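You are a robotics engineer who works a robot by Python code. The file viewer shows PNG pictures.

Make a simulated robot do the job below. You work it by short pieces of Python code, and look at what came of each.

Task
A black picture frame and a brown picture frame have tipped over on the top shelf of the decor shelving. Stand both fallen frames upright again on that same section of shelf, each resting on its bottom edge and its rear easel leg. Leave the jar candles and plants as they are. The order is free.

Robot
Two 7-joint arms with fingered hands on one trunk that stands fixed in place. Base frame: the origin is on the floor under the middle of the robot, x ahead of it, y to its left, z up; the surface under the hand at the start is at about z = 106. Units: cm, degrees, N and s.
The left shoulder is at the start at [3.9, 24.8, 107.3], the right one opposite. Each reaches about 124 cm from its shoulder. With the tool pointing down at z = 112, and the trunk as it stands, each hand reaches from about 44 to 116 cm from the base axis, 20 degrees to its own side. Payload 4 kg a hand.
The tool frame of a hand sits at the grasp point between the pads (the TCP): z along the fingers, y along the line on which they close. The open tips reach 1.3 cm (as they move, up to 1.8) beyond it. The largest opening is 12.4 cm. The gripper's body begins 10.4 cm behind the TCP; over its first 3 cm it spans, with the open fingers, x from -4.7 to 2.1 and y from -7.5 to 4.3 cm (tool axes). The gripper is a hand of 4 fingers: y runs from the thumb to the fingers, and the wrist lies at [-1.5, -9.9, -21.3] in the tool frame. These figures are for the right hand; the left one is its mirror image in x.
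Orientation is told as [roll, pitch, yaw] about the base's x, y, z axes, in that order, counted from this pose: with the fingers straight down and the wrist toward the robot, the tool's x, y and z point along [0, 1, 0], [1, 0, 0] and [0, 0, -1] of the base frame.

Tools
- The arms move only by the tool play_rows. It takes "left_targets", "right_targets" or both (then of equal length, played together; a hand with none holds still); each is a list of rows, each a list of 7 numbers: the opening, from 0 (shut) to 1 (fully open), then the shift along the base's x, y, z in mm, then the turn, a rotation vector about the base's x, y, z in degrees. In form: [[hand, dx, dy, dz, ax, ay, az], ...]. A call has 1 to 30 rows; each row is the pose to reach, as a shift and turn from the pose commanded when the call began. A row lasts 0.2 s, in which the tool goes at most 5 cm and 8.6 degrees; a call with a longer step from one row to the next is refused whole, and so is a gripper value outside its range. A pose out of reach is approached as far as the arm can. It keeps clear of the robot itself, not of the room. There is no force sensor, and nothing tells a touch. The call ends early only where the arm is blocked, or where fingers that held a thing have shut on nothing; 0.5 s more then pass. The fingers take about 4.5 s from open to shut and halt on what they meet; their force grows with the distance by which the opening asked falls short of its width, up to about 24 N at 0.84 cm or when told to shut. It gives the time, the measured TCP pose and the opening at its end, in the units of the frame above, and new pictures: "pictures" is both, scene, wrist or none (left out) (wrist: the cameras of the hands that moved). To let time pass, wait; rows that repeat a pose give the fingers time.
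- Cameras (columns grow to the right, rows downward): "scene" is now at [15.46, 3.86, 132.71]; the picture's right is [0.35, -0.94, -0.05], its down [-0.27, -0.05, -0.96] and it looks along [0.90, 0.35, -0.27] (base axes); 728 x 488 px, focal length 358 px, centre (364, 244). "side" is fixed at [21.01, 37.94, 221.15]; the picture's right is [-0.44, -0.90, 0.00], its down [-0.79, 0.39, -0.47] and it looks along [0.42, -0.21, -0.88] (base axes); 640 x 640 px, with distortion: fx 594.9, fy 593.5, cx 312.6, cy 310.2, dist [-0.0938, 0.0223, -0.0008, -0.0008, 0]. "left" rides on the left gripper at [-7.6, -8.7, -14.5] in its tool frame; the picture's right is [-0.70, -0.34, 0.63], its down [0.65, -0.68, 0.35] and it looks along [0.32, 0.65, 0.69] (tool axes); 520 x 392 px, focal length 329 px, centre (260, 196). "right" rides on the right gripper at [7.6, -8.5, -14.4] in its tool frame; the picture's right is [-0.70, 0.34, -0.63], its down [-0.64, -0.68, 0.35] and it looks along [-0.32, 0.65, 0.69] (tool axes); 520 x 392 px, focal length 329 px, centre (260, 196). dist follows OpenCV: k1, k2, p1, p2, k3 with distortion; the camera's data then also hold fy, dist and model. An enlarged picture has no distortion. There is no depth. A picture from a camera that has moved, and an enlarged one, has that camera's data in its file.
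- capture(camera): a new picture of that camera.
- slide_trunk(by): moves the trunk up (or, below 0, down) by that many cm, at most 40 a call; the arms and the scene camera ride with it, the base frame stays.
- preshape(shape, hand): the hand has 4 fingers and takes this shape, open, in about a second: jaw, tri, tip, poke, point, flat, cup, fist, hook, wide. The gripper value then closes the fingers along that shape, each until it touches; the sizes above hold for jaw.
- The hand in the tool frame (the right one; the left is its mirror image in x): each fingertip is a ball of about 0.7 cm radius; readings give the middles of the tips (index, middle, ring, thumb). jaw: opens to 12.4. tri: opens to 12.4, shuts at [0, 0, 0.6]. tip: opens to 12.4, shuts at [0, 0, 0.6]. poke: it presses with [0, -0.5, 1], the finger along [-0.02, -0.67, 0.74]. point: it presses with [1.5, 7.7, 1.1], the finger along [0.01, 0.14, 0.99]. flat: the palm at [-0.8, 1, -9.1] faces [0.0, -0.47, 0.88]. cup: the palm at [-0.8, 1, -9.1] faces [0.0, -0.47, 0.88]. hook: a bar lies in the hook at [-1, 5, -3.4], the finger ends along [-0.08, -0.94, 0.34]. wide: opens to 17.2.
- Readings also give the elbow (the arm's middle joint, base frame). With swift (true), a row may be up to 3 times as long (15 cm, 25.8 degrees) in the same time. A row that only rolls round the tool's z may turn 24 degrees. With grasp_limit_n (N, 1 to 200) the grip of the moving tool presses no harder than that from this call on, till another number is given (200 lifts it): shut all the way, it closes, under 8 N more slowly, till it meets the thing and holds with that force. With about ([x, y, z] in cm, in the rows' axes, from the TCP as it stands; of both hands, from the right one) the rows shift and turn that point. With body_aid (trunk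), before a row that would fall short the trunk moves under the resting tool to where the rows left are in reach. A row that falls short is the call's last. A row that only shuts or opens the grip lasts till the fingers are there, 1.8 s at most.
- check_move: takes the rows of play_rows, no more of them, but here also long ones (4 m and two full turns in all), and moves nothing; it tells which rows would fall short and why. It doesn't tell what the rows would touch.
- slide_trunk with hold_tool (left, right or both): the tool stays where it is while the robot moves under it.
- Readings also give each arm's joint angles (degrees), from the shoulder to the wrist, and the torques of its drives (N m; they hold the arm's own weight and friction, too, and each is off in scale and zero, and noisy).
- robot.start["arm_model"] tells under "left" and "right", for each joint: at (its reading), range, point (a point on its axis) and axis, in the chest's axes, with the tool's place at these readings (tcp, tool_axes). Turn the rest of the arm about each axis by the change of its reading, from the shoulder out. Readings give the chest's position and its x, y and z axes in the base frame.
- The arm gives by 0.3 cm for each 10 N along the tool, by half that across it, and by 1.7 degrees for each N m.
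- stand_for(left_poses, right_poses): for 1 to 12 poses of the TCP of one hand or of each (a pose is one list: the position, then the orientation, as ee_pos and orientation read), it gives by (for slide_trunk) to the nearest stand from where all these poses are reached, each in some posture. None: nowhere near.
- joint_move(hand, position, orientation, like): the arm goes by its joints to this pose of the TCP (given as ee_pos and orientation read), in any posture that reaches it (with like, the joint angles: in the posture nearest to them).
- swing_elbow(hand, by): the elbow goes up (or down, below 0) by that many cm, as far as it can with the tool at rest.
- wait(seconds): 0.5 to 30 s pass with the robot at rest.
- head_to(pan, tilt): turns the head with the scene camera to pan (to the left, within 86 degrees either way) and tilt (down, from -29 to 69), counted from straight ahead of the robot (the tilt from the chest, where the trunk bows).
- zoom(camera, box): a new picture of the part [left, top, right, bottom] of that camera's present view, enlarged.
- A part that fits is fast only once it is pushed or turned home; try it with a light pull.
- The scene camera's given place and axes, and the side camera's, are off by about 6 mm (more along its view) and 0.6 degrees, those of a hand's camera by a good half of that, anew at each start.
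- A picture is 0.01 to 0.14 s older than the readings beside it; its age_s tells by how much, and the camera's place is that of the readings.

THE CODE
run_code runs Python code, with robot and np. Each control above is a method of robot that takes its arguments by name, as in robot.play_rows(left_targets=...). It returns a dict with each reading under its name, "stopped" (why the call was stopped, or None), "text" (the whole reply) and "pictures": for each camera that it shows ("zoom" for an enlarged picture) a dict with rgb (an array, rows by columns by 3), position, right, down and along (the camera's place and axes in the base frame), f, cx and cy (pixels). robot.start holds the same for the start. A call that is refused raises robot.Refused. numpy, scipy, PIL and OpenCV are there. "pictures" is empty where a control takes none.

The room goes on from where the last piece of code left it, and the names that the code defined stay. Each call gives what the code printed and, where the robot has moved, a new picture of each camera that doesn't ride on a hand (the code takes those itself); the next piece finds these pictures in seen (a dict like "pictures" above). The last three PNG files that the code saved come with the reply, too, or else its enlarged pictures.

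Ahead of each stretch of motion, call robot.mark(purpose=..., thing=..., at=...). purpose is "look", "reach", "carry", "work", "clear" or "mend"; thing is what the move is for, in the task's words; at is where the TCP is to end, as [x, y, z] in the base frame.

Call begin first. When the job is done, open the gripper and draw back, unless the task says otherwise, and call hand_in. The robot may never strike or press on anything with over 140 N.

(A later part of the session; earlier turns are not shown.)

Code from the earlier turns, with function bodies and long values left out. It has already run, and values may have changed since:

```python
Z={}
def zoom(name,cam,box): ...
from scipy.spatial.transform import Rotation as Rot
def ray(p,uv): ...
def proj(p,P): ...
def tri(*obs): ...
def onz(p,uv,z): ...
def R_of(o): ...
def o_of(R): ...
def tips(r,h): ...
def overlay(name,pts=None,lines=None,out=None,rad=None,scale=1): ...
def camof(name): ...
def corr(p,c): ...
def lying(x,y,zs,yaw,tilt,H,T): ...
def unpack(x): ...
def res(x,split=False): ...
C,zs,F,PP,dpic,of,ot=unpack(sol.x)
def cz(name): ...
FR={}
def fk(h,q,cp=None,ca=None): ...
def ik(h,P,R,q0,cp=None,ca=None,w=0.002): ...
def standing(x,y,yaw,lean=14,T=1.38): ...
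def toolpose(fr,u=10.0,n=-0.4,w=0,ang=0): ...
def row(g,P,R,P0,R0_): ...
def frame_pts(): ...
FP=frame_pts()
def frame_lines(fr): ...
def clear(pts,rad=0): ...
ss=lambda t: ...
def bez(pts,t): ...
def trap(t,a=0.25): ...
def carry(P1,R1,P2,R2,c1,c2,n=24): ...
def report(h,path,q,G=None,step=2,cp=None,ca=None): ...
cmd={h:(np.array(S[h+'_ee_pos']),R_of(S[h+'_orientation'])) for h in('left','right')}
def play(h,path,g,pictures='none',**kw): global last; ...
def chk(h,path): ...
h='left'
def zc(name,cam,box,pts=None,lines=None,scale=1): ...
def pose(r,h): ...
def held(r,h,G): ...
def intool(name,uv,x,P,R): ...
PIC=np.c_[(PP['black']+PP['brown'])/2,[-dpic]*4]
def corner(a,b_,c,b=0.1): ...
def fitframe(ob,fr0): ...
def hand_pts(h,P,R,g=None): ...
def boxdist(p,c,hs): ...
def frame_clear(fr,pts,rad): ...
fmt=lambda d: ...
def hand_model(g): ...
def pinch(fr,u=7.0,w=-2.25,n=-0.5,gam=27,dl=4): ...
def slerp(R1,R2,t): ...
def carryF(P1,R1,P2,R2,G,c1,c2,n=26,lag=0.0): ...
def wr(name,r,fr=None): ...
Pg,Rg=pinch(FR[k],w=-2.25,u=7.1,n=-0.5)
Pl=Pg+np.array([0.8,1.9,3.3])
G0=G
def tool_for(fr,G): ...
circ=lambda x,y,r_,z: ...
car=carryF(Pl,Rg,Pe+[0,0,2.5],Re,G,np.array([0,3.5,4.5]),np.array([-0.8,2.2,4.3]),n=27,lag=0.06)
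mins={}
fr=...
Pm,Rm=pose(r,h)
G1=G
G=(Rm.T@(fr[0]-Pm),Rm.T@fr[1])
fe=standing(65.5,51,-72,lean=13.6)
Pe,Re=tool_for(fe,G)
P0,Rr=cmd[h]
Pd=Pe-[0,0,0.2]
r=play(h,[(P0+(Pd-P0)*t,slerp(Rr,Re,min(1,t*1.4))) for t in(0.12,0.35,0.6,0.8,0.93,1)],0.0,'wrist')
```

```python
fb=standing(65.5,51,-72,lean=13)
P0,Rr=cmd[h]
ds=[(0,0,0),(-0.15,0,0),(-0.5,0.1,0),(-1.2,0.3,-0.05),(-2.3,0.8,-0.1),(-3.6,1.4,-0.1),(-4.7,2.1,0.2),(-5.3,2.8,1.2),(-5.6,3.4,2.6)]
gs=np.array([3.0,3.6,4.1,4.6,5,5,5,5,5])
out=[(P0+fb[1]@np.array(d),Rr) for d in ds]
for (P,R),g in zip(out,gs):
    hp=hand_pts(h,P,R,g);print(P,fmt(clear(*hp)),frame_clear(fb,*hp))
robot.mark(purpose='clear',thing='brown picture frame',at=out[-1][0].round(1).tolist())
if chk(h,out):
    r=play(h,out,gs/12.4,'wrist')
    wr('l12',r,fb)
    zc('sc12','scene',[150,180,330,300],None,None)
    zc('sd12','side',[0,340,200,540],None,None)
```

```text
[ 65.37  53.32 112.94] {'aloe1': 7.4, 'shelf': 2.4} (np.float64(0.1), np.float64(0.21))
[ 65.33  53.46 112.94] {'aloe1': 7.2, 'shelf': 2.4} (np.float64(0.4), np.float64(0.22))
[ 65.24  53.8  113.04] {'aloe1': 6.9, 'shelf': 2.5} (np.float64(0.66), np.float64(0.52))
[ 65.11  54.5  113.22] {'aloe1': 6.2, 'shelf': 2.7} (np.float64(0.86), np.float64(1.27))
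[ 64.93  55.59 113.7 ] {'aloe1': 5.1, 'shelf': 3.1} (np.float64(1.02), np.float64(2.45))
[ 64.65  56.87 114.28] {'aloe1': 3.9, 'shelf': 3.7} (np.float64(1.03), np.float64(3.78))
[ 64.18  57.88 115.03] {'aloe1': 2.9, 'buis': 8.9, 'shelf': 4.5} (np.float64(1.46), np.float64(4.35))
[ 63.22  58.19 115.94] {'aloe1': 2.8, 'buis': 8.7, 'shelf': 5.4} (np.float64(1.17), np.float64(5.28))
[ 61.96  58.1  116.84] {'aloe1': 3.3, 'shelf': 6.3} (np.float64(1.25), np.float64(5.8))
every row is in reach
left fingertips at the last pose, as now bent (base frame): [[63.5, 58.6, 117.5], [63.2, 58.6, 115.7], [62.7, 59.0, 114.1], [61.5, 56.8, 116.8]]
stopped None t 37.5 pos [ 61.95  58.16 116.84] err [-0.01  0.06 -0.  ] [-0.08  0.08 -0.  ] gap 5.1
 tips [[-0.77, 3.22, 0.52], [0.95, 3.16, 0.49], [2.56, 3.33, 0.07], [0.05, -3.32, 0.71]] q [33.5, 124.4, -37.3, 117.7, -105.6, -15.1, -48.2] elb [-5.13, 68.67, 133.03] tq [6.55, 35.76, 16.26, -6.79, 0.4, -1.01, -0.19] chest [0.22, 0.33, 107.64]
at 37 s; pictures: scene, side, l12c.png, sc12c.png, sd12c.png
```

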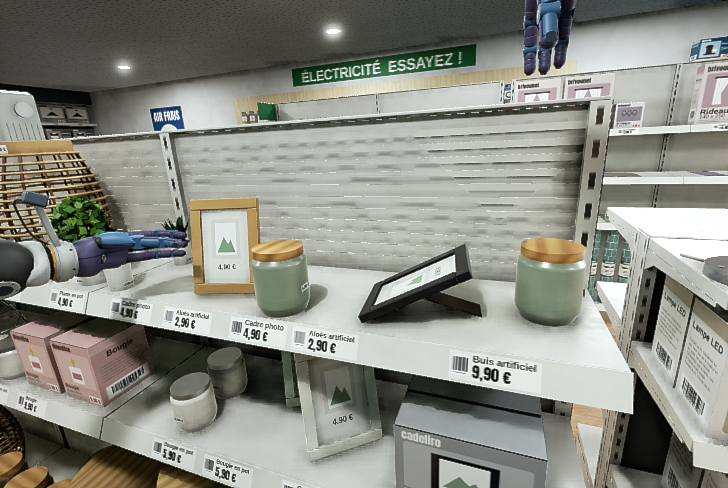

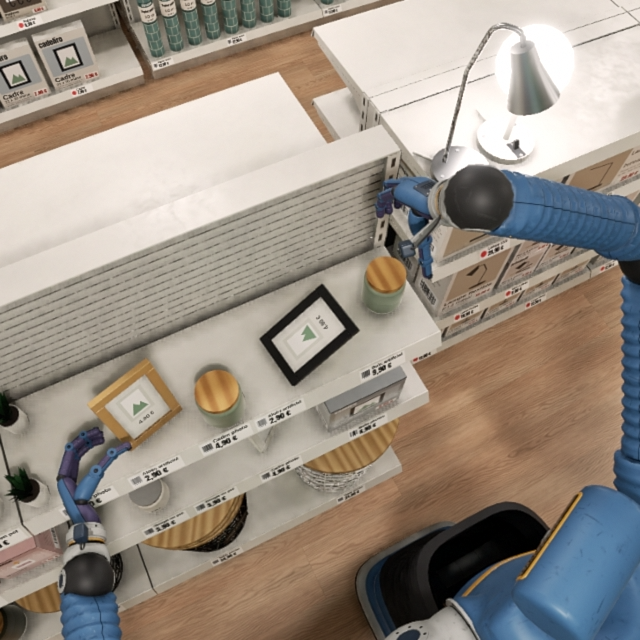

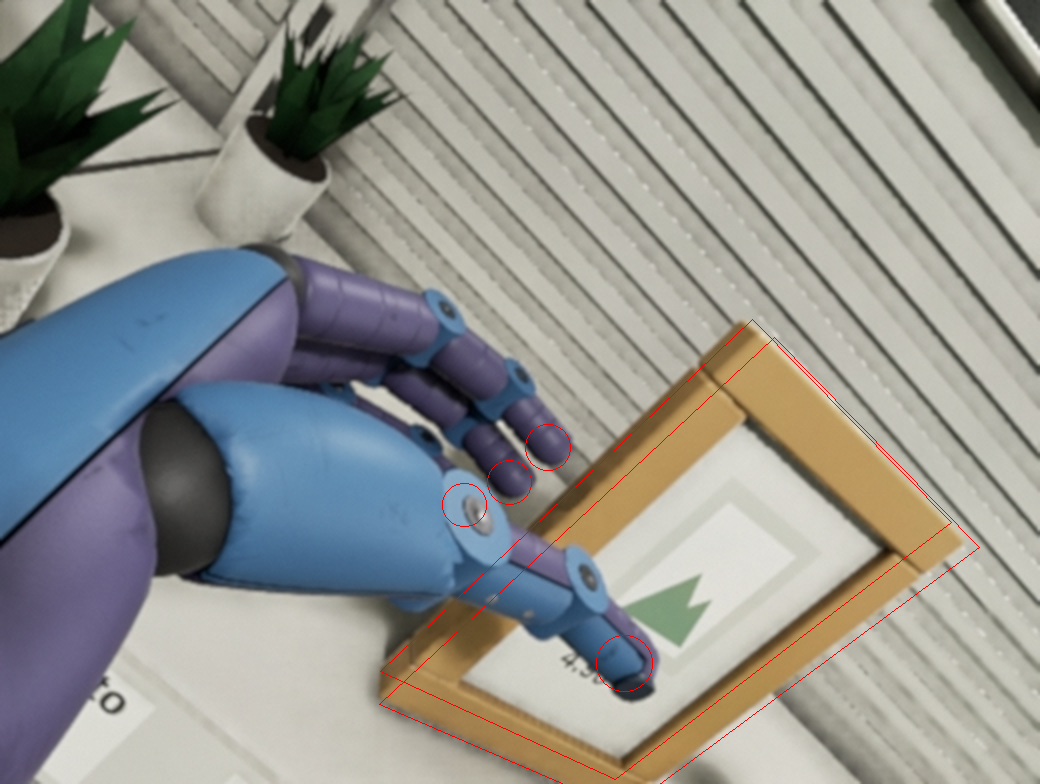

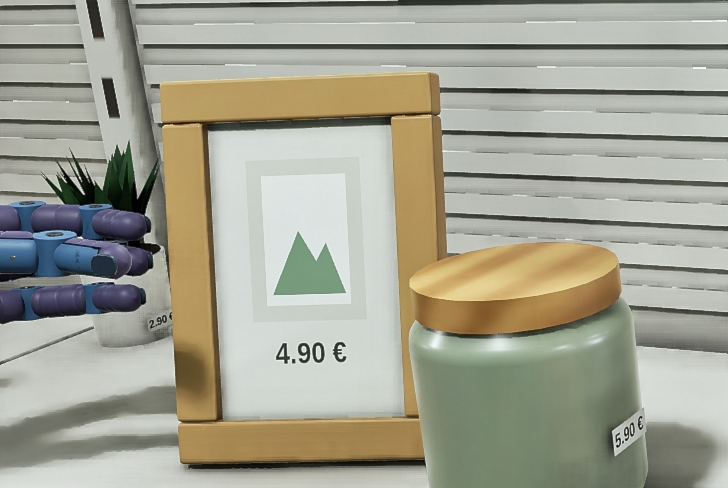

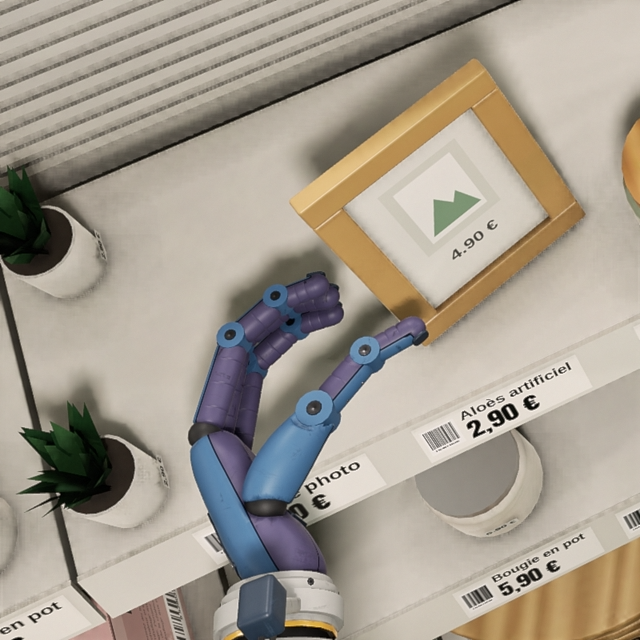

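```python
fb=fitframe([('sd12',corner(1,0,0),(585,214)),('sd12',corner(-1,0,0),(430,347)),('sd12',corner(-1,1,1),(290,202)),('sd12',corner(1,1,1),(476,57)),
 ('sd12',PIC[0],(434,237)),('sd12',PIC[1],(481,200)),('sd12',PIC[2],(435,198)),('sd12',PIC[3],(457,189)),
 ('sc12',corner(-1,1,0),(160,84)),('sc12',corner(1,1,0),(431,73)),('sc12',corner(-1,0,0),(180,464)),
 ('sc12',PIC[0],(273,294)),('sc12',PIC[1],(346,293)),('sc12',PIC[2],(298,230)),('sc12',PIC[3],(326,241)),
 ('l12',PIC[1],(340.5,324)),('l12',PIC[2],(350.5,286.5)),('l12',PIC[3],(356,300)),('l12',corner(-1,1,0),(384,169)),('l12',corner(1,1,0),(484,270.5)),('l12',corner(-1,0,0),(190,350))],fb)
k='black';GAP=5.0
Pg,Rg=pinch(FR[k],w=-2.25,u=7.0,n=-0.5);Pp,_=pinch(FR[k],w=-8.2,u=7.1,n=-0.35)
P0,Rr=cmd[h]
Gk=(Rg.T@(FR[k][0]-Pg),Rg.T@FR[k][1])
n=28;app=[]
for i in range(1,n+1):
    t=trap(i/n,0.2)
    app.append((bez([P0,P0+[-9,-1,3],[52,40,126],[57,19,126],Pp+[-5.5,-0.5,0.8],Pp],t),slerp(Rr,Rg,trap((i/n-0.06)/0.86,0.2))))
ins=[(Pp+(Pg-Pp)*trap(i/5),Rg) for i in range(1,6)]
print(max(np.degrees(Rot.from_matrix(a[1]@b[1].T).magnitude()) for a,b in zip(app,app[1:])),max(np.linalg.norm(a[0]-b[0]) for a,b in zip(app,app[1:])))
print([float(frame_clear(fb,*hand_pts(h,P,R))[0]) for P,R in app[:16]])
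print([float(min(frame_clear(FR[k],*hand_pts(h,P,R)))) for P,R in app[18:]+ins])
q=report(h,app+ins,r['left_joint angles'])
Pl=Pg+np.array([0,1.2,3.5])
Pe,Re=tool_for(standing(65.5,12,-72),G)
car=carryF(Pl,Rg,Pe+[0,0,2.5],Re,G,np.array([-1,2,4.5]),np.array([-1.2,2,4.3]),n=27,lag=0.06)
q=report(h,[(Pl,Rg)]+car+[(Pe,Re)],q,G)
chk(h,app)
chk(h,app[1::2]+[ins[-1],(Pl,Rg)]+car[2::2]+[(Pe,Re)])
```

```text
fit [ 64.3   50.58 106.41] [ 76.12   0.15 -72.28] rms 0.07840696516391481 0.2120677431472781
6.5815160153971926 3.1990267275471274
[1.35, 1.43, 1.59, 2.14, 3.11, 4.12, 5.54, 7.37, 9.12, 10.68, 12.09, 13.4, 14.86, 16.76, 18.93, 21.23]
[6.39, 5.23, 4.46, 4.13, 3.45, 2.41, 1.79, 1.52, 1.44, 1.41, 1.37, 1.25, 1.2, 1.1, 0.46]
0 [ 61.8  58.1 116.9] q[  33.  124.  -37.  117. -106.  -15.  -48.] e0.0 elb[ -5.  69. 133.] hand:aloe1 3.4 arm:aloe1 12
2 [ 60.4  57.7 117.4] q[  35.  126.  -39.  119. -105.  -15.  -47.] e0.0 elb[ -6.  68. 134.] hand:aloe1 4.4 arm:aloe1 14
4 [ 58.2  56.1 118.6] q[  38.  129.  -40.  123. -100.  -12.  -45.] e0.0 elb[ -9.  67. 136.] hand:aloe1 7.2 arm:aloe1 17
6 [ 56.2  52.3 120.2] q[  51.  125.  -40.  130. -102.    7.  -33.] e0.1 elb[-13.  69. 130.] hand:shelf 8.4 arm:aloe1 22
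8 [ 55.   47.1 121.6] q[  53.  123.  -32.  135. -104.   22.  -14.] e0.0 elb[-13.  70. 128.] hand:jar1 8.1 arm:jar1 25
10 [ 54.5  41.  122.4] q[  47.  121.  -18.  140. -102.   35.    4.] e0.0 elb[ -9.  70. 130.] hand:jar1 4.0 arm:jar1 24
12 [ 54.6  34.6 122.5] q[ 33. 124.  -1. 142. -97.  40.  23.] e0.0 elb[ -5.  68. 135.] hand:jar1 2.9 arm:jar1 23
14 [ 54.9  28.4 121.8] q[ 22. 132.  12. 142. -90.  39.  41.] e0.0 elb[ -1.  63. 142.] hand:jar1 4.8 arm:jar1 23
16 [ 55.5  22.9 120.2] q[ 15. 138.  21. 141. -83.  36.  55.] e0.0 elb[  3.  58. 147.] hand:shelf 9.0 arm:jar1 23
18 [ 56.2  18.4 118.1] q[  9. 143.  26. 139. -76.  33.  66.] e0.0 elb[  7.  55. 150.] hand:shelf 7.2 arm:jar1 23
20 [ 57.   15.1 115.6] q[  3. 146.  29. 137. -70.  30.  74.] e0.0 elb[ 11.  52. 151.] hand:shelf 5.3 arm:jar1 22
22 [ 58.1  13.2 113.4] q[ -1. 147.  31. 136. -66.  27.  80.] e0.0 elb[ 14.  52. 151.] hand:shelf 3.1 arm:jar1 20
24 [ 59.4  12.7 112.2] q[ -4. 147.  32. 134. -64.  26.  82.] e0.0 elb[ 16.  52. 150.] hand:shelf 1.8 arm:jar1 19
26 [ 60.1  12.7 112. ] q[ -5. 147.  32. 133. -65.  25.  82.] e0.0 elb[ 17.  52. 150.] hand:shelf 1.3 arm:jar1 18
28 [ 60.9  12.7 111.9] q[ -6. 147.  32. 133. -65.  26.  81.] e0.0 elb[ 18.  52. 150.] hand:shelf 1.2 arm:jar1 18
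30 [ 64.   13.1 111.9] q[ -9. 147.  33. 129. -64.  26.  78.] e0.0 elb[ 20.  52. 149.] hand:shelf 1.2 arm:jar1 16
32 [ 66.2  13.3 111.9] q[-11. 147.  33. 126. -64.  27.  76.] e0.0 elb[ 21.  52. 148.] hand:shelf 1.1 arm:jar1 14
0 [ 66.2  14.5 115.4] q[-10. 143.  36. 125. -60.  32.  72.] e0.0 elb[ 20.  54. 147.] hand:shelf 4.6 arm:jar1 16 | jar2  5.5 shelf  1.7 wall  7.4
2 [ 66.1  14.6 115.6] q[-10. 143.  36. 124. -60.  33.  72.] e0.0 elb[ 20.  54. 147.] hand:shelf 4.8 arm:jar1 16 | jar2  5.5 shelf  1.9 wall  7.4
4 [ 66.   14.8 116.1] q[-10. 143.  37. 124. -59.  36.  68.] e0.0 elb[ 20.  55. 147.] hand:shelf 5.3 arm:jar1 17 | jar1  7.7 jar2  5.9 shelf  2.8 wall  7.7
6 [ 65.8  15.2 116.9] q[-10. 142.  38. 123. -58.  41.  62.] e0.0 elb[ 20.  55. 147.] hand:shelf 6.1 arm:jar1 18 | jar1  6.7 jar2  6.8 shelf  4.1
8 [ 65.5  15.5 117.8] q[-10. 143.  39. 122. -59.  47.  53.] e0.0 elb[ 20.  54. 147.] hand:shelf 6.6 arm:jar1 19 | jar1  5.4 jar2  7.2 shelf  3.7 wall  7.2
10 [ 65.3  15.8 118.4] q[ -9. 145.  39. 122. -63.  51.  44.] e0.0 elb[ 19.  53. 148.] hand:shelf 7.0 arm:jar1 20 | jar1  4.9 jar2  6.4 shelf  3.2 wall  6.1
12 [ 65.1  15.9 118.7] q[ -7. 146.  38. 124. -69.  53.  38.] e0.0 elb[ 18.  52. 149.] hand:shelf 7.1 arm:jar1 21 | jar1  5.6 jar2  5.8 shelf  2.7 wall  5.2
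14 [ 64.9  15.9 118.8] q[ -6. 147.  37. 127. -78.  52.  33.] e0.0 elb[ 17.  52. 150.] hand:shelf 7.0 arm:jar1 21 | jar1  7.7 jar2  5.7 shelf  2.3 wall  4.7
16 [ 64.9  15.8 118.6] q[ -5. 147.  35. 130. -91.  49.  31.] e0.0 elb[ 17.  51. 150.] hand:shelf 6.8 arm:jar1 20 | jar2  5.8 shelf  2.1 wall  4.7
18 [ 64.9  15.6 118.2] q[  -5.  146.   33.  134. -108.   48.   32.] e0.0 elb[ 17.  52. 150.] hand:shelf 6.5 arm:jar1 19 | jar2  6.1 shelf  2.0 wall  5.4
20 [ 65.   15.2 117.5] q[  -8.  142.   32.  137. -127.   49.   34.] e0.0 elb[ 18.  55. 147.] hand:shelf 6.2 arm:jar1 17 | jar2  6.3 shelf  2.1 wall  6.8
22 [ 65.1  14.8 116.7] q[ -12.  137.   32.  139. -147.   50.   34.] e0.0 elb[ 20.  59. 143.] hand:shelf 5.7 arm:jar1 14 | jar2  6.4 shelf  2.2
24 [ 65.3  14.5 116. ] q[ -16.  134.   32.  140. -160.   51.   33.] e0.0 elb[ 22.  61. 140.] hand:shelf 5.4 arm:jar1 12 | jar2  6.2 shelf  2.4
26 [ 65.4  14.4 115.7] q[ -23.  127.   39.  139. -164.   52.   26.] e0.0 elb[ 24.  65. 134.] hand:shelf 5.1 arm:jar1 12 | jar2  6.0 shelf  2.4
28 [ 65.4  14.3 113.1] q[ -39.  120.   54.  140. -164.   56.   14.] e0.1 elb[ 26.  68. 125.] hand:shelf 2.6 arm:shelf 10 | jar2  6.0 shelf -0.0
every row is in reach
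left fingertips at the last pose, as now bent (base frame): [[59.4, 11.9, 108.8], [59.5, 10.4, 109.6], [59.1, 8.9, 110.5], [62.2, 13.9, 114.4]]
every row is in reach
left fingertips at the last pose, as now bent (base frame): [[68.3, 16.0, 113.5], [68.1, 15.9, 111.8], [67.6, 16.3, 110.1], [63.3, 11.7, 113.4]]
at 37 s; pictures: scene, side
```

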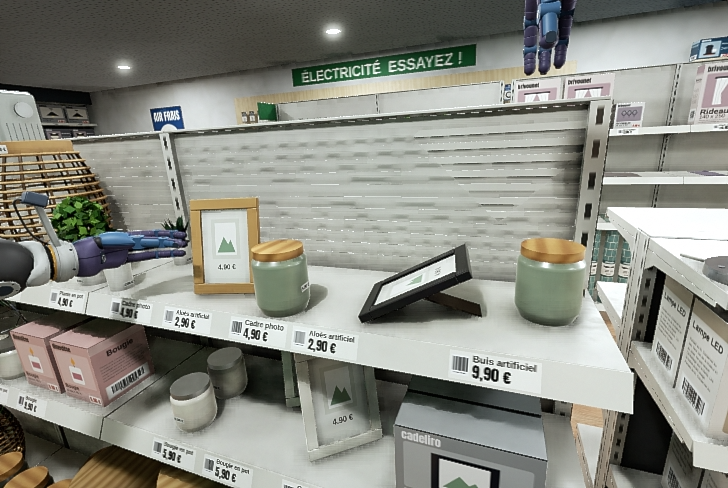

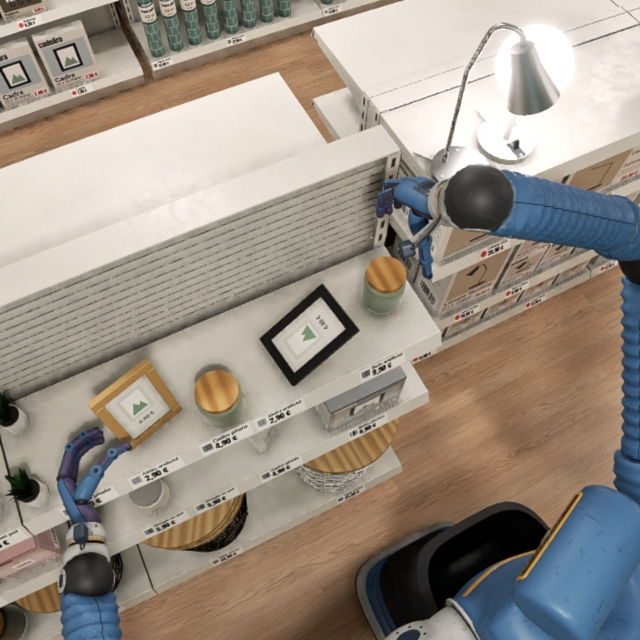

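```python
n=26;app=[]
for i in range(1,n+1):
    t=trap(i/n,0.2)
    app.append((bez([P0,P0+[-9.5,0,3],[52,41,130],[57,19,129],Pp+[-5.5,-0.5,0.3],Pp],t),slerp(Rr,Rg,trap((i/n-0.06)/0.86,0.2))))
mins={}
for P,R in app:
    hp=hand_pts(h,P,R);c=clear(*hp);c['brown']=frame_clear(fb,*hp)[0];c['black']=frame_clear(FR[k],*hp)[0]
    for a,b in c.items(): mins[a]=min(mins.get(a,99),b)
print(fmt(mins))
robot.mark(purpose='reach',thing='black picture frame',at=Pg.round(1).tolist())
if min(mins.values())>1.1 and chk(h,app):
    r=play(h,app,GAP/12.4,'wrist')
    wr('l13',r,FR[k])
    zc('sc13','scene',[310,220,520,360],tips(r,h),None)
    print((tips(r,h)-FR[k][0])@FR[k][1])
    chk(h,[ins[-1],(Pl,Rg)]+car+[(Pe,Re)])
```

```text
{'jar1': 3.9, 'aloe1': 3.4, 'shelf': 1.3, 'brown': 1.4, 'black': 1.4}
every row is in reach
left fingertips at the last pose, as now bent (base frame): [[59.4, 11.9, 108.8], [59.5, 10.4, 109.6], [59.1, 8.9, 110.5], [62.2, 13.9, 114.4]]
stopped None t 43.3 pos [ 60.17  12.62 112.  ] err [-0.09 -0.05  0.04] [-0.1  -0.08 -0.27] gap 5.1
 tips [[-0.77, 3.22, 0.52], [0.95, 3.16, 0.49], [2.56, 3.33, 0.07], [0.05, -3.32, 0.71]] q [-13.9, 137.0, 44.5, 133.6, -76.0, 38.1, 89.7] elb [21.23, 58.65, 143.22] tq [21.73, 17.15, 12.52, -10.02, 0.08, -0.51, -0.05] chest [0.36, 0.19, 107.62]
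[[-9.23  7.89 -3.43]
 [-9.36  6.17 -3.36]
 [-9.93  4.6  -3.32]
 [-6.16  6.85  2.31]]
every row is in reach
left fingertips at the last pose, as now bent (base frame): [[68.3, 16.0, 113.5], [68.1, 15.9, 111.8], [67.6, 16.3, 110.1], [63.3, 11.7, 113.4]]
at 43 s; pictures: scene, side, l13c.png, sc13c.png
```

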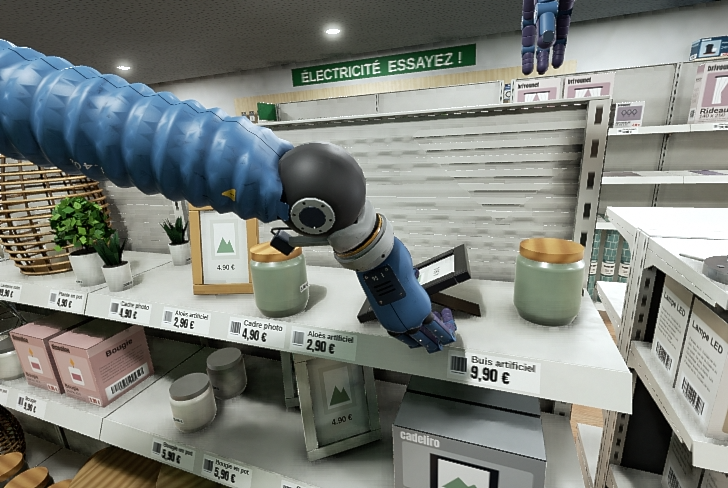

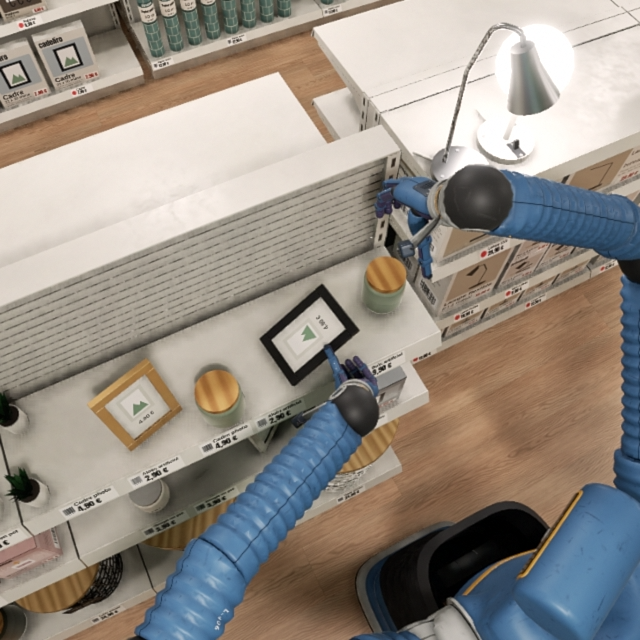

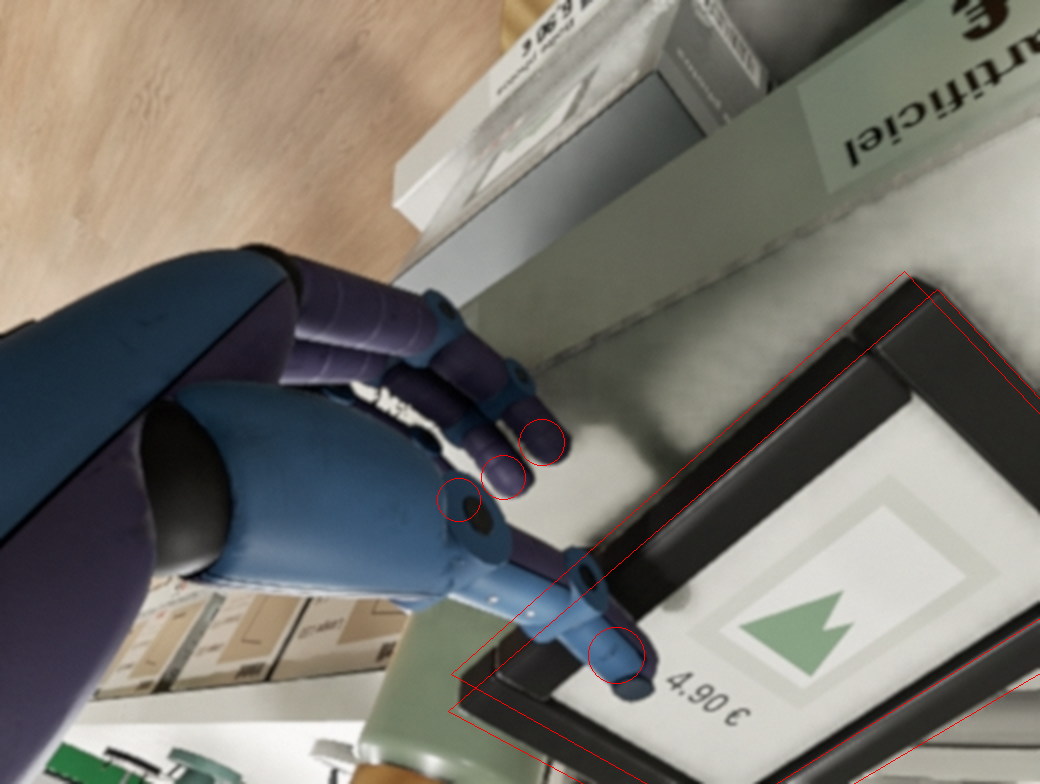

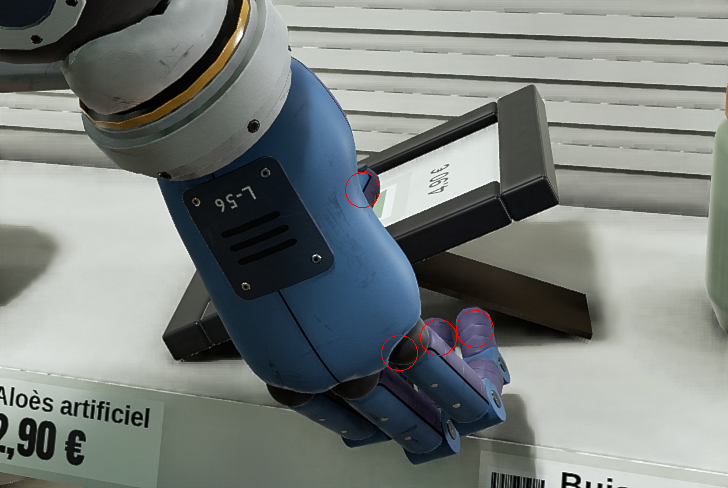

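```python
Pg,Rg=pinch(FR[k],w=-2.2,u=7.1,n=-0.5)
ins=[(Pp+(Pg-Pp)*trap(i/5),Rg) for i in range(1,6)]
r=play(h,ins+[ins[-1]]*3,[GAP/12.4]*3+[4.6/12.4,4.2/12.4,3.2/12.4,0,0],'wrist')
rg=r;print((tips(r,h)-FR[k][0])@FR[k][1])
if r['stopped'] is None and 0.8<r['left_finger_gap']<1.6:
    robot.mark(purpose='carry',thing='black picture frame',at=Pe.round(1).tolist())
    Pl=Pg+np.array([0,1.0,3.6])
    r=play(h,[(Pg+(Pl-Pg)*t,Rg) for t in(0.1,0.35,0.7,1)],0.0,'wrist')
wr('l14',r,held(r,h,G1))
zc('sc14','scene',[320,200,530,340],None,frame_lines(held(r,h,G1)))
zc('sd14','side',[235,265,385,415],None,frame_lines(held(r,h,G1))[:1])
```

```text
stopped None t 47.6 pos [ 66.34  13.4  111.85] err [ 0.13 -0.    0.03] [-0.11 -0.39 -0.09] gap 1.18
 tips [[-0.81, 1.2, 0.48], [0.91, 1.24, 0.38], [2.57, 1.64, -0.02], [0.02, -1.53, 0.66]] q [-20.9, 136.4, 47.5, 127.0, -77.0, 40.1, 85.1] elb [25.24, 58.62, 140.58] tq [23.5, 14.88, 13.29, -8.87, 0.3, -0.19, -0.14] chest [0.36, 0.19, 107.64]
[[-2.12  7.88 -1.78]
 [-2.36  6.18 -1.76]
 [-3.02  4.56 -1.94]
 [-0.8   6.96  0.58]]
stopped None t 49.1 pos [ 66.32  14.56 115.33] err [ 0.11  0.16 -0.09] [-0.1  -0.08 -0.27] gap 1.28
 tips [[-0.83, 1.43, 0.58], [0.77, 1.31, 0.48], [2.57, 1.26, -0.06], [-0.25, -1.15, 0.79]] q [-19.3, 135.0, 49.2, 124.9, -71.2, 43.5, 80.0] elb [23.66, 59.92, 140.58] tq [25.19, 16.88, 15.25, -10.1, -0.26, -0.81, -0.32] chest [0.4, 0.2, 107.63]
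at 49 s; pictures: scene, side, l14c.png, sc14c.png, sd14c.png
```

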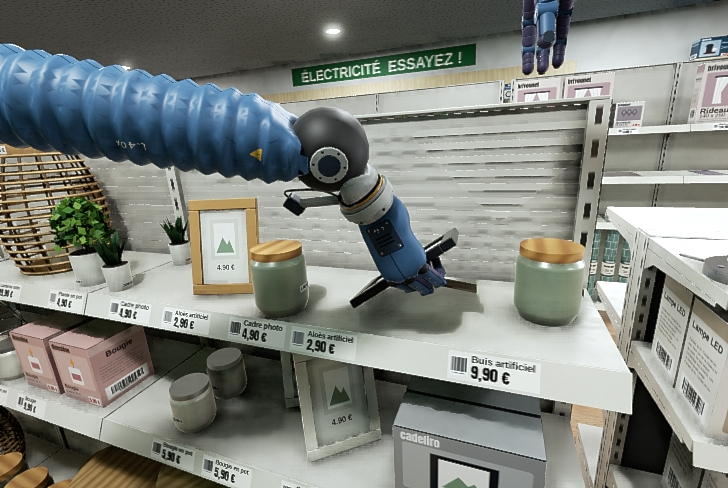

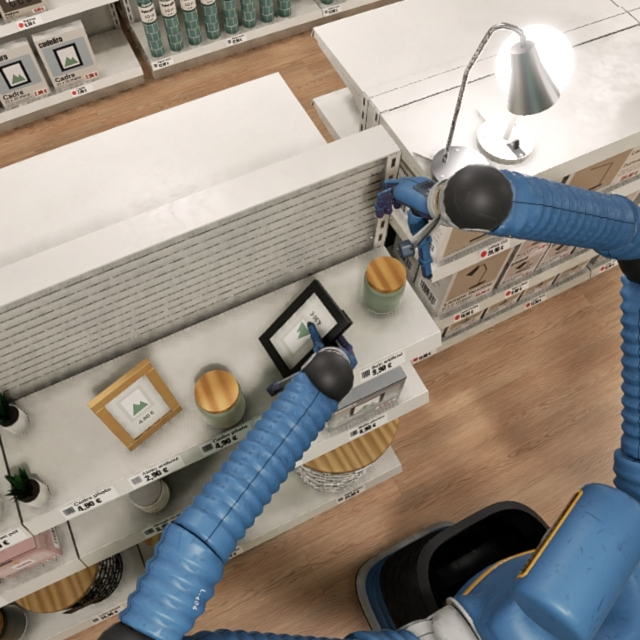

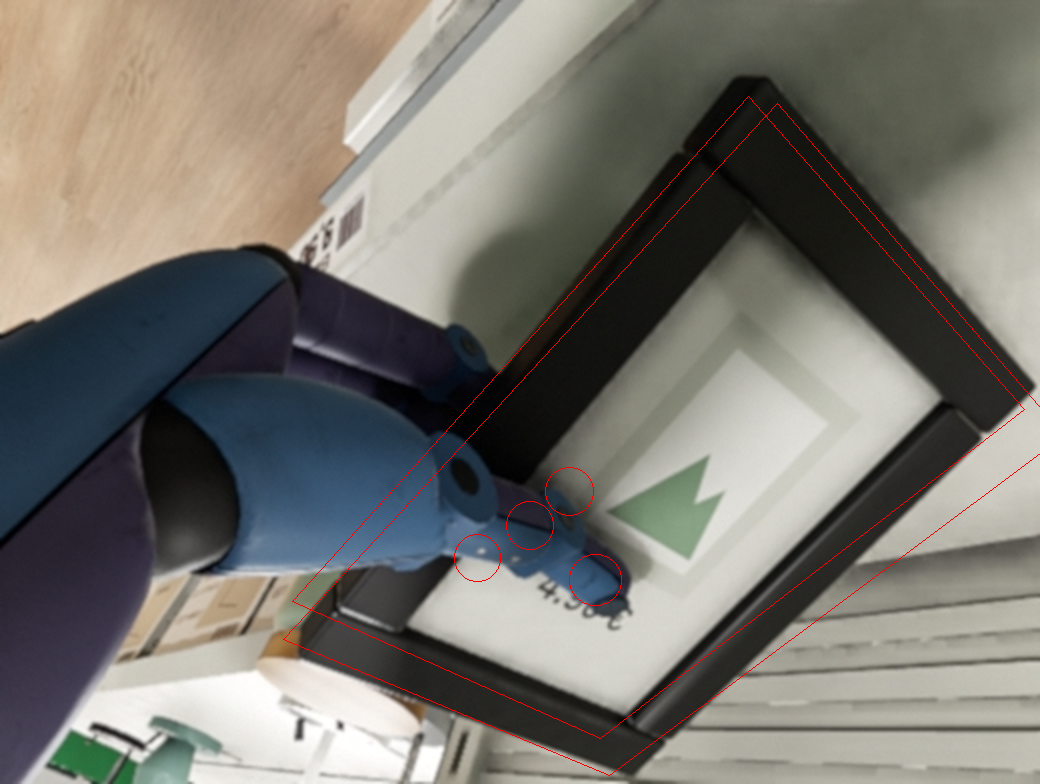

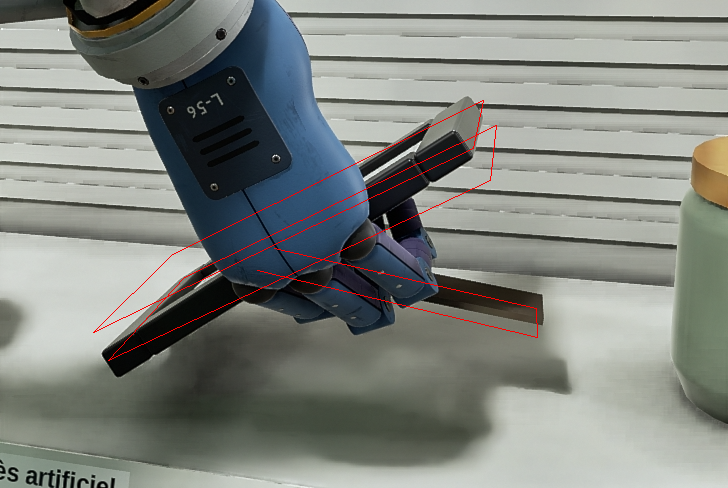

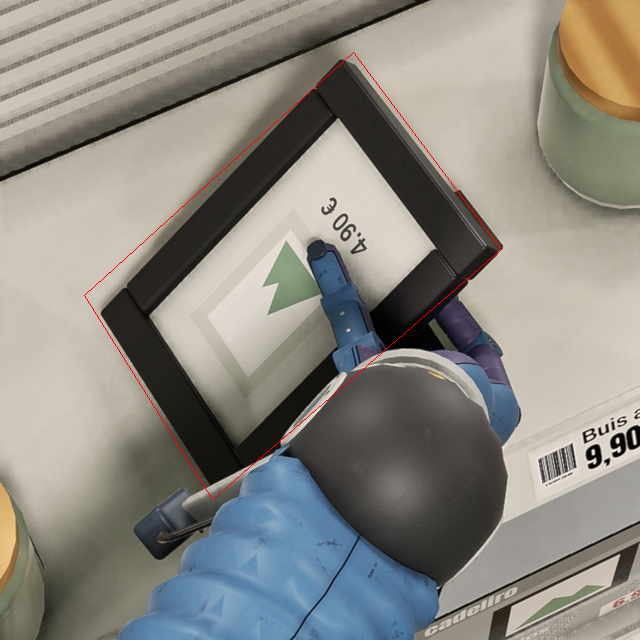

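```python
fr=fitframe([('sd14',corner(1,0,0),(341,59)),('sd14',corner(-1,0,0),(491,245)),('sd14',corner(-1,0,1),(501,249)),('sd14',corner(1,1,0),(100,312)),
 ('sd14',PIC[1],(286,239)),('sd14',PIC[2],(268,315)),('sd14',PIC[3],(261,287)),
 ('sc14',corner(-1,1,0),(101,353)),('sc14',corner(-1,1,1),(118,378)),('sc14',corner(-1,0,0),(455,130)),('sc14',corner(-1,0,1),(473,155)),('sc14',corner(1,0,0),(469,95)),
 ('l14',PIC[0],(304,255.5)),('l14',PIC[1],(345,280)),('l14',PIC[2],(355,227)),('l14',PIC[3],(362,245.5)),('l14',corner(1,0,0),(316,390)),('l14',corner(-1,1,0),(384.5,39)),('l14',corner(1,1,0),(517.5,193)),('l14',corner(-1,0,0),(149,329))],held(r,h,G1))
Pm,Rm=pose(r,h);G=(Rm.T@(fr[0]-Pm),Rm.T@fr[1])
print('tcp in frame',fr[1].T@(Pm-fr[0]),np.degrees(Rot.from_matrix(G0[1].T@G[1]).as_rotvec()))
print(fmt(clear(fr[0]+FP@fr[1].T)))
fe=standing(66.5,11,-72);Pe,Re=tool_for(fe,G)
car=carryF(Pl,Rg,Pe+[0,0,2.8],Re,G,np.array([-1,1.5,6]),np.array([-1.5,2,4]),n=27,lag=0.06)
q=report(h,[(Pl,Rg)]+car+[(Pe,Re)],r['left_joint angles'],G)
out=[(Pe+fe[1]@np.array(d),Re) for d in ds]
for (P,R),g in zip(out,gs):
    hp=hand_pts(h,P,R,g);print(P,fmt(clear(*hp)),frame_clear(fe,*hp))
q=report(h,out,q)
chk(h,car+[(Pe,Re),out[5],out[-1]])
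Z['l14b']=robot.capture(camera='left')['pictures']['left'];Z['l14bc']=corr(Z['l14b'],C['left']);overlay('l14bc',None,frame_lines(fr)[:2],scale=2)
```

```text
fit [ 69.61   9.58 118.95] [-34.35   7.95   4.74] rms 0.14125291541089896 0.3516796168866129
tcp in frame [-2.34  6.57 -0.33] [-7.2   8.    1.81]
{'jar1': 8.5, 'jar2': 5.6, 'shelf': 0.6, 'wall': 6.8}
0 [ 66.2  14.4 115.4] q[-20. 135.  49. 124. -71.  43.  80.] e0.0 elb[ 24.  60. 141.] hand:shelf 4.7 arm:jar1 16 | jar2  5.5 shelf  0.7 wall  6.9
2 [ 66.2  14.5 115.7] q[-20. 135.  49. 124. -71.  44.  80.] e0.0 elb[ 24.  60. 141.] hand:shelf 4.9 arm:jar1 16 | jar2  5.6 shelf  1.0 wall  6.9
4 [ 66.   14.6 116.4] q[-20. 135.  50. 124. -69.  46.  76.] e0.0 elb[ 24.  60. 141.] hand:shelf 5.6 arm:jar1 17 | jar2  5.9 shelf  2.1 wall  7.2
6 [ 65.9  14.9 117.4] q[-19. 136.  51. 122. -67.  51.  68.] e0.0 elb[ 24.  59. 141.] hand:shelf 6.6 arm:jar1 18 | jar1  7.1 jar2  6.6 shelf  4.1 wall  7.8
8 [ 65.6  15.1 118.4] q[-19. 137.  52. 121. -66.  58.  58.] e0.0 elb[ 24.  58. 142.] hand:shelf 7.3 arm:jar1 19 | jar1  5.8 jar2  7.6 shelf  4.3 wall  7.7
10 [ 65.5  15.3 119. ] q[-18. 139.  52. 121. -69.  63.  48.] e0.0 elb[ 24.  57. 143.] hand:shelf 7.7 arm:jar1 21 | jar1  5.2 jar2  6.6 shelf  3.8 wall  6.3
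12 [ 65.4  15.3 119.3] q[-17. 140.  51. 122. -74.  65.  39.] e0.0 elb[ 23.  56. 144.] hand:shelf 7.8 arm:jar1 21 | jar1  6.2 jar2  5.8 shelf  3.2 wall  5.1
14 [ 65.3  15.2 119.3] q[-16. 140.  50. 125. -83.  65.  32.] e0.0 elb[ 23.  56. 145.] hand:shelf 7.6 arm:jar1 21 | jar2  5.2 shelf  2.8 wall  4.3
16 [ 65.4  15.  118.9] q[-15. 140.  48. 129. -94.  63.  27.] e0.0 elb[ 22.  56. 145.] hand:shelf 7.2 arm:jar1 21 | jar2  5.0 shelf  2.4 wall  4.0
18 [ 65.5  14.7 118.4] q[ -15.  138.   45.  133. -108.   60.   24.] e0.0 elb[ 22.  58. 144.] hand:shelf 6.9 arm:jar1 19 | jar2  5.1 shelf  2.3 wall  4.4
20 [ 65.7  14.3 117.6] q[ -17.  135.   43.  136. -126.   57.   22.] e0.0 elb[ 23.  60. 141.] hand:shelf 6.5 arm:jar1 17 | jar2  5.1 shelf  2.2 wall  5.7
22 [ 66.   13.9 116.7] q[ -20.  131.   42.  138. -144.   55.   20.] e0.0 elb[ 24.  62. 138.] hand:shelf 6.1 arm:jar1 14 | jar2  5.0 shelf  2.4 wall  7.5
24 [ 66.2  13.6 116.1] q[ -24.  128.   42.  138. -158.   52.   19.] e0.0 elb[ 24.  64. 135.] hand:shelf 5.9 arm:jar1 12 | jar2  4.9 shelf  2.6
26 [ 66.3  13.4 115.7] q[ -27.  126.   43.  138. -164.   51.   18.] e0.0 elb[ 25.  65. 132.] hand:shelf 5.7 arm:jar1 11 | jar2  4.8 shelf  2.7
28 [ 66.3  13.4 112.9] q[ -46.  119.   61.  138. -164.   55.    6.] e0.1 elb[ 28.  69. 123.] hand:shelf 2.9 arm:shelf 9 | jar2  4.8 shelf -0.0
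[ 66.32  13.4  112.87] {'jar1': 7.8, 'shelf': 2.9} (np.float64(0.19), np.float64(0.28))
[ 66.28  13.55 112.87] {'jar1': 7.6, 'shelf': 2.9} (np.float64(0.5), np.float64(0.24))
[ 66.19  13.89 112.97] {'jar1': 7.3, 'shelf': 3.0} (np.float64(0.75), np.float64(0.49))
[ 66.07  14.58 113.15] {'jar1': 6.6, 'shelf': 3.2} (np.float64(0.96), np.float64(1.21))
[ 65.89  15.68 113.62] {'jar1': 5.5, 'shelf': 3.6} (np.float64(1.11), np.float64(2.39))
[ 65.63  16.96 114.21] {'jar1': 4.3, 'shelf': 4.2} (np.float64(1.15), np.float64(3.72))
[ 65.17  17.97 114.96] {'jar1': 3.3, 'shelf': 5.0} (np.float64(1.27), np.float64(4.71))
[ 64.22  18.29 115.88] {'jar1': 3.2, 'shelf': 5.9} (np.float64(1.04), np.float64(5.41))
[ 62.98  18.2  116.8 ] {'jar1': 3.6, 'shelf': 6.8} (np.float64(1.18), np.float64(5.76))
0 [ 66.3  13.4 112.9] q[ -47.  119.   62.  138. -164.   55.    6.] e0.0 elb[ 28.  69. 122.] hand:shelf 2.9 arm:shelf 9
2 [ 66.2  13.9 113. ] q[ -47.  118.   62.  139. -164.   54.    5.] e0.0 elb[ 27.  69. 122.] hand:shelf 3.0 arm:shelf 9
4 [ 65.9  15.7 113.6] q[ -45.  116.   61.  139. -162.   52.    3.] e0.0 elb[ 25.  70. 121.] hand:shelf 3.6 arm:shelf 10
6 [ 65.2  18.  115. ] q[ -43.  112.   61.  139. -159.   50.   -1.] e0.0 elb[ 22.  72. 120.] hand:jar1 3.3 arm:jar1 9
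8 [ 63.   18.2 116.8] q[ -40.  110.   61.  141. -155.   51.   -3.] e0.0 elb[ 21.  72. 120.] hand:jar1 3.6 arm:jar1 11
every row is in reach
left fingertips at the last pose, as now bent (base frame): [[64.6, 18.5, 117.4], [64.2, 18.6, 115.9], [63.7, 19.2, 114.2], [62.5, 16.9, 117.0]]
at 49 s; pictures: scene, side, l14bc.png
```

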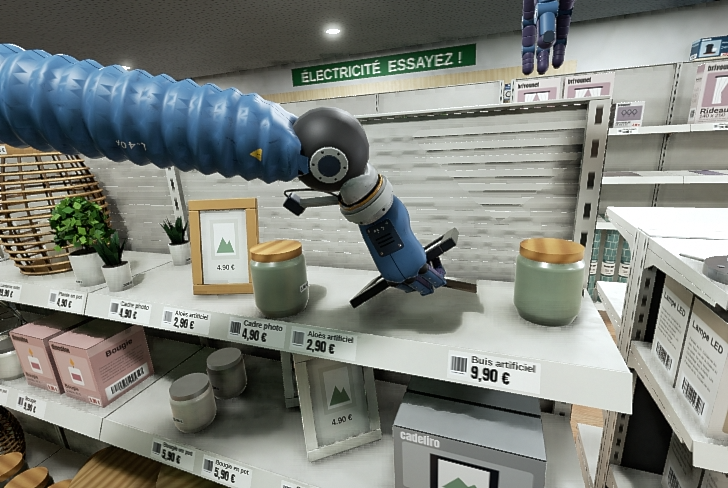

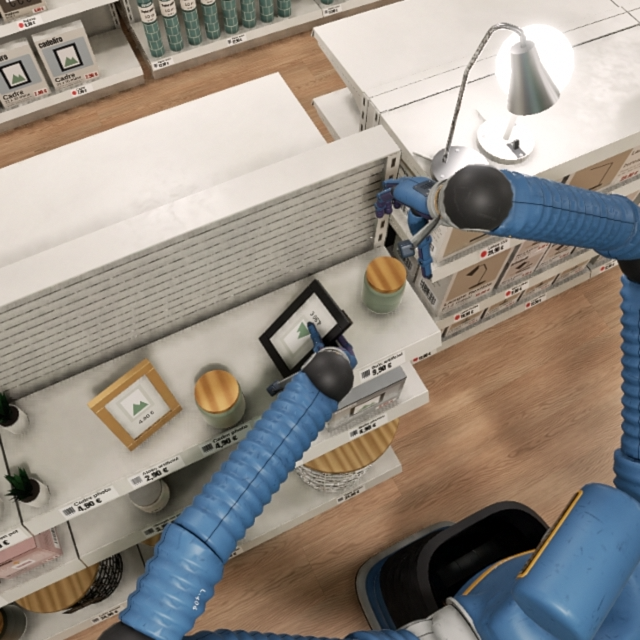

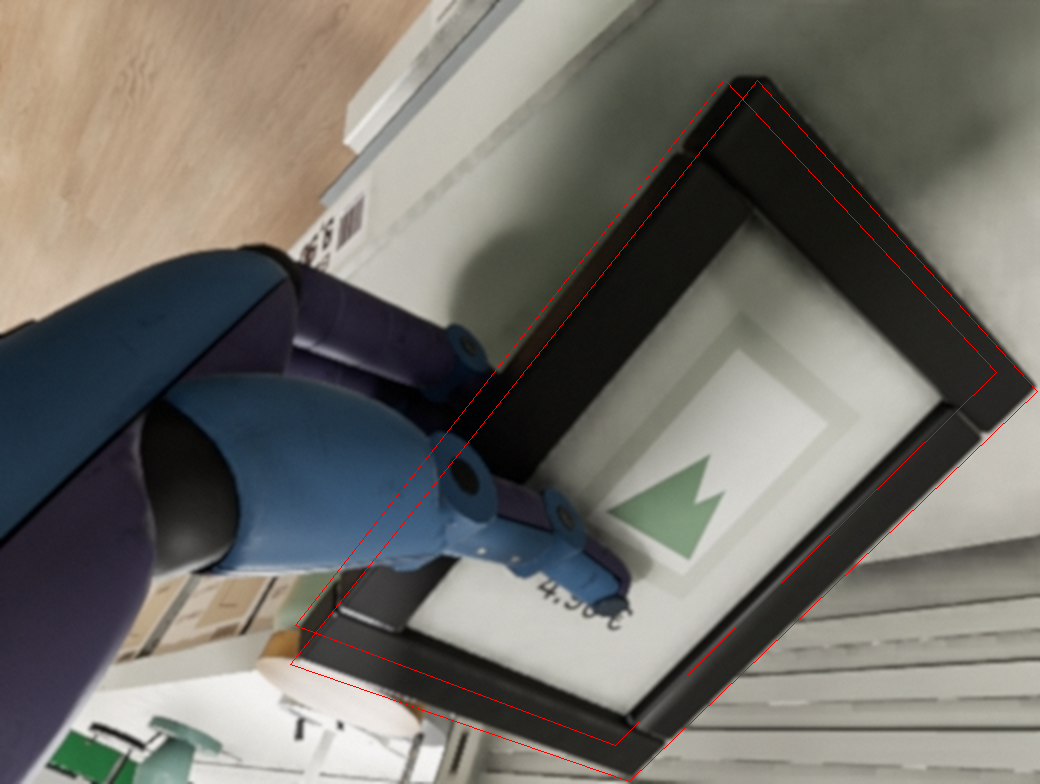

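```python
fe=standing(67,11,-72);Pe,Re=tool_for(fe,G)
car=carryF(Pl,Rg,Pe+[0,0,2.8],Re,G,np.array([-1.2,1.5,6]),np.array([-2,2,4]),n=27,lag=0.06)
robot.mark(purpose='carry',thing='black picture frame',at=Pe.round(1).tolist())
if chk(h,car+[(Pe,Re)]):
    r=play(h,car,0.0,'wrist')
    wr('l15',r,None)
    zc('sc15','scene',[330,180,540,320],None,None)
    zc('sd15','side',[250,255,390,395],None,None)
```

```text
every row is in reach
left fingertips at the last pose, as now bent (base frame): [[68.4, 13.7, 113.5], [68.1, 13.8, 111.9], [67.5, 14.4, 110.2], [66.4, 12.1, 113.1]]
stopped None t 55.8 pos [ 66.89  13.33 115.59] err [ 0.07 -0.07 -0.08] [ 0.05 -0.09  0.13] gap 1.23
 tips [[-0.85, 1.3, 0.47], [0.92, 1.22, 0.61], [2.5, 1.48, 0.07], [-0.11, -1.3, 0.82]] q [-28.7, 125.0, 45.5, 137.8, -163.7, 51.1, 16.1] elb [25.14, 66.25, 131.31] tq [25.63, 19.37, 15.56, -6.46, -0.94, 0.56, 0.06] chest [0.46, 0.28, 107.62]
at 56 s; pictures: scene, side, l15c.png, sc15c.png, sd15c.png
```

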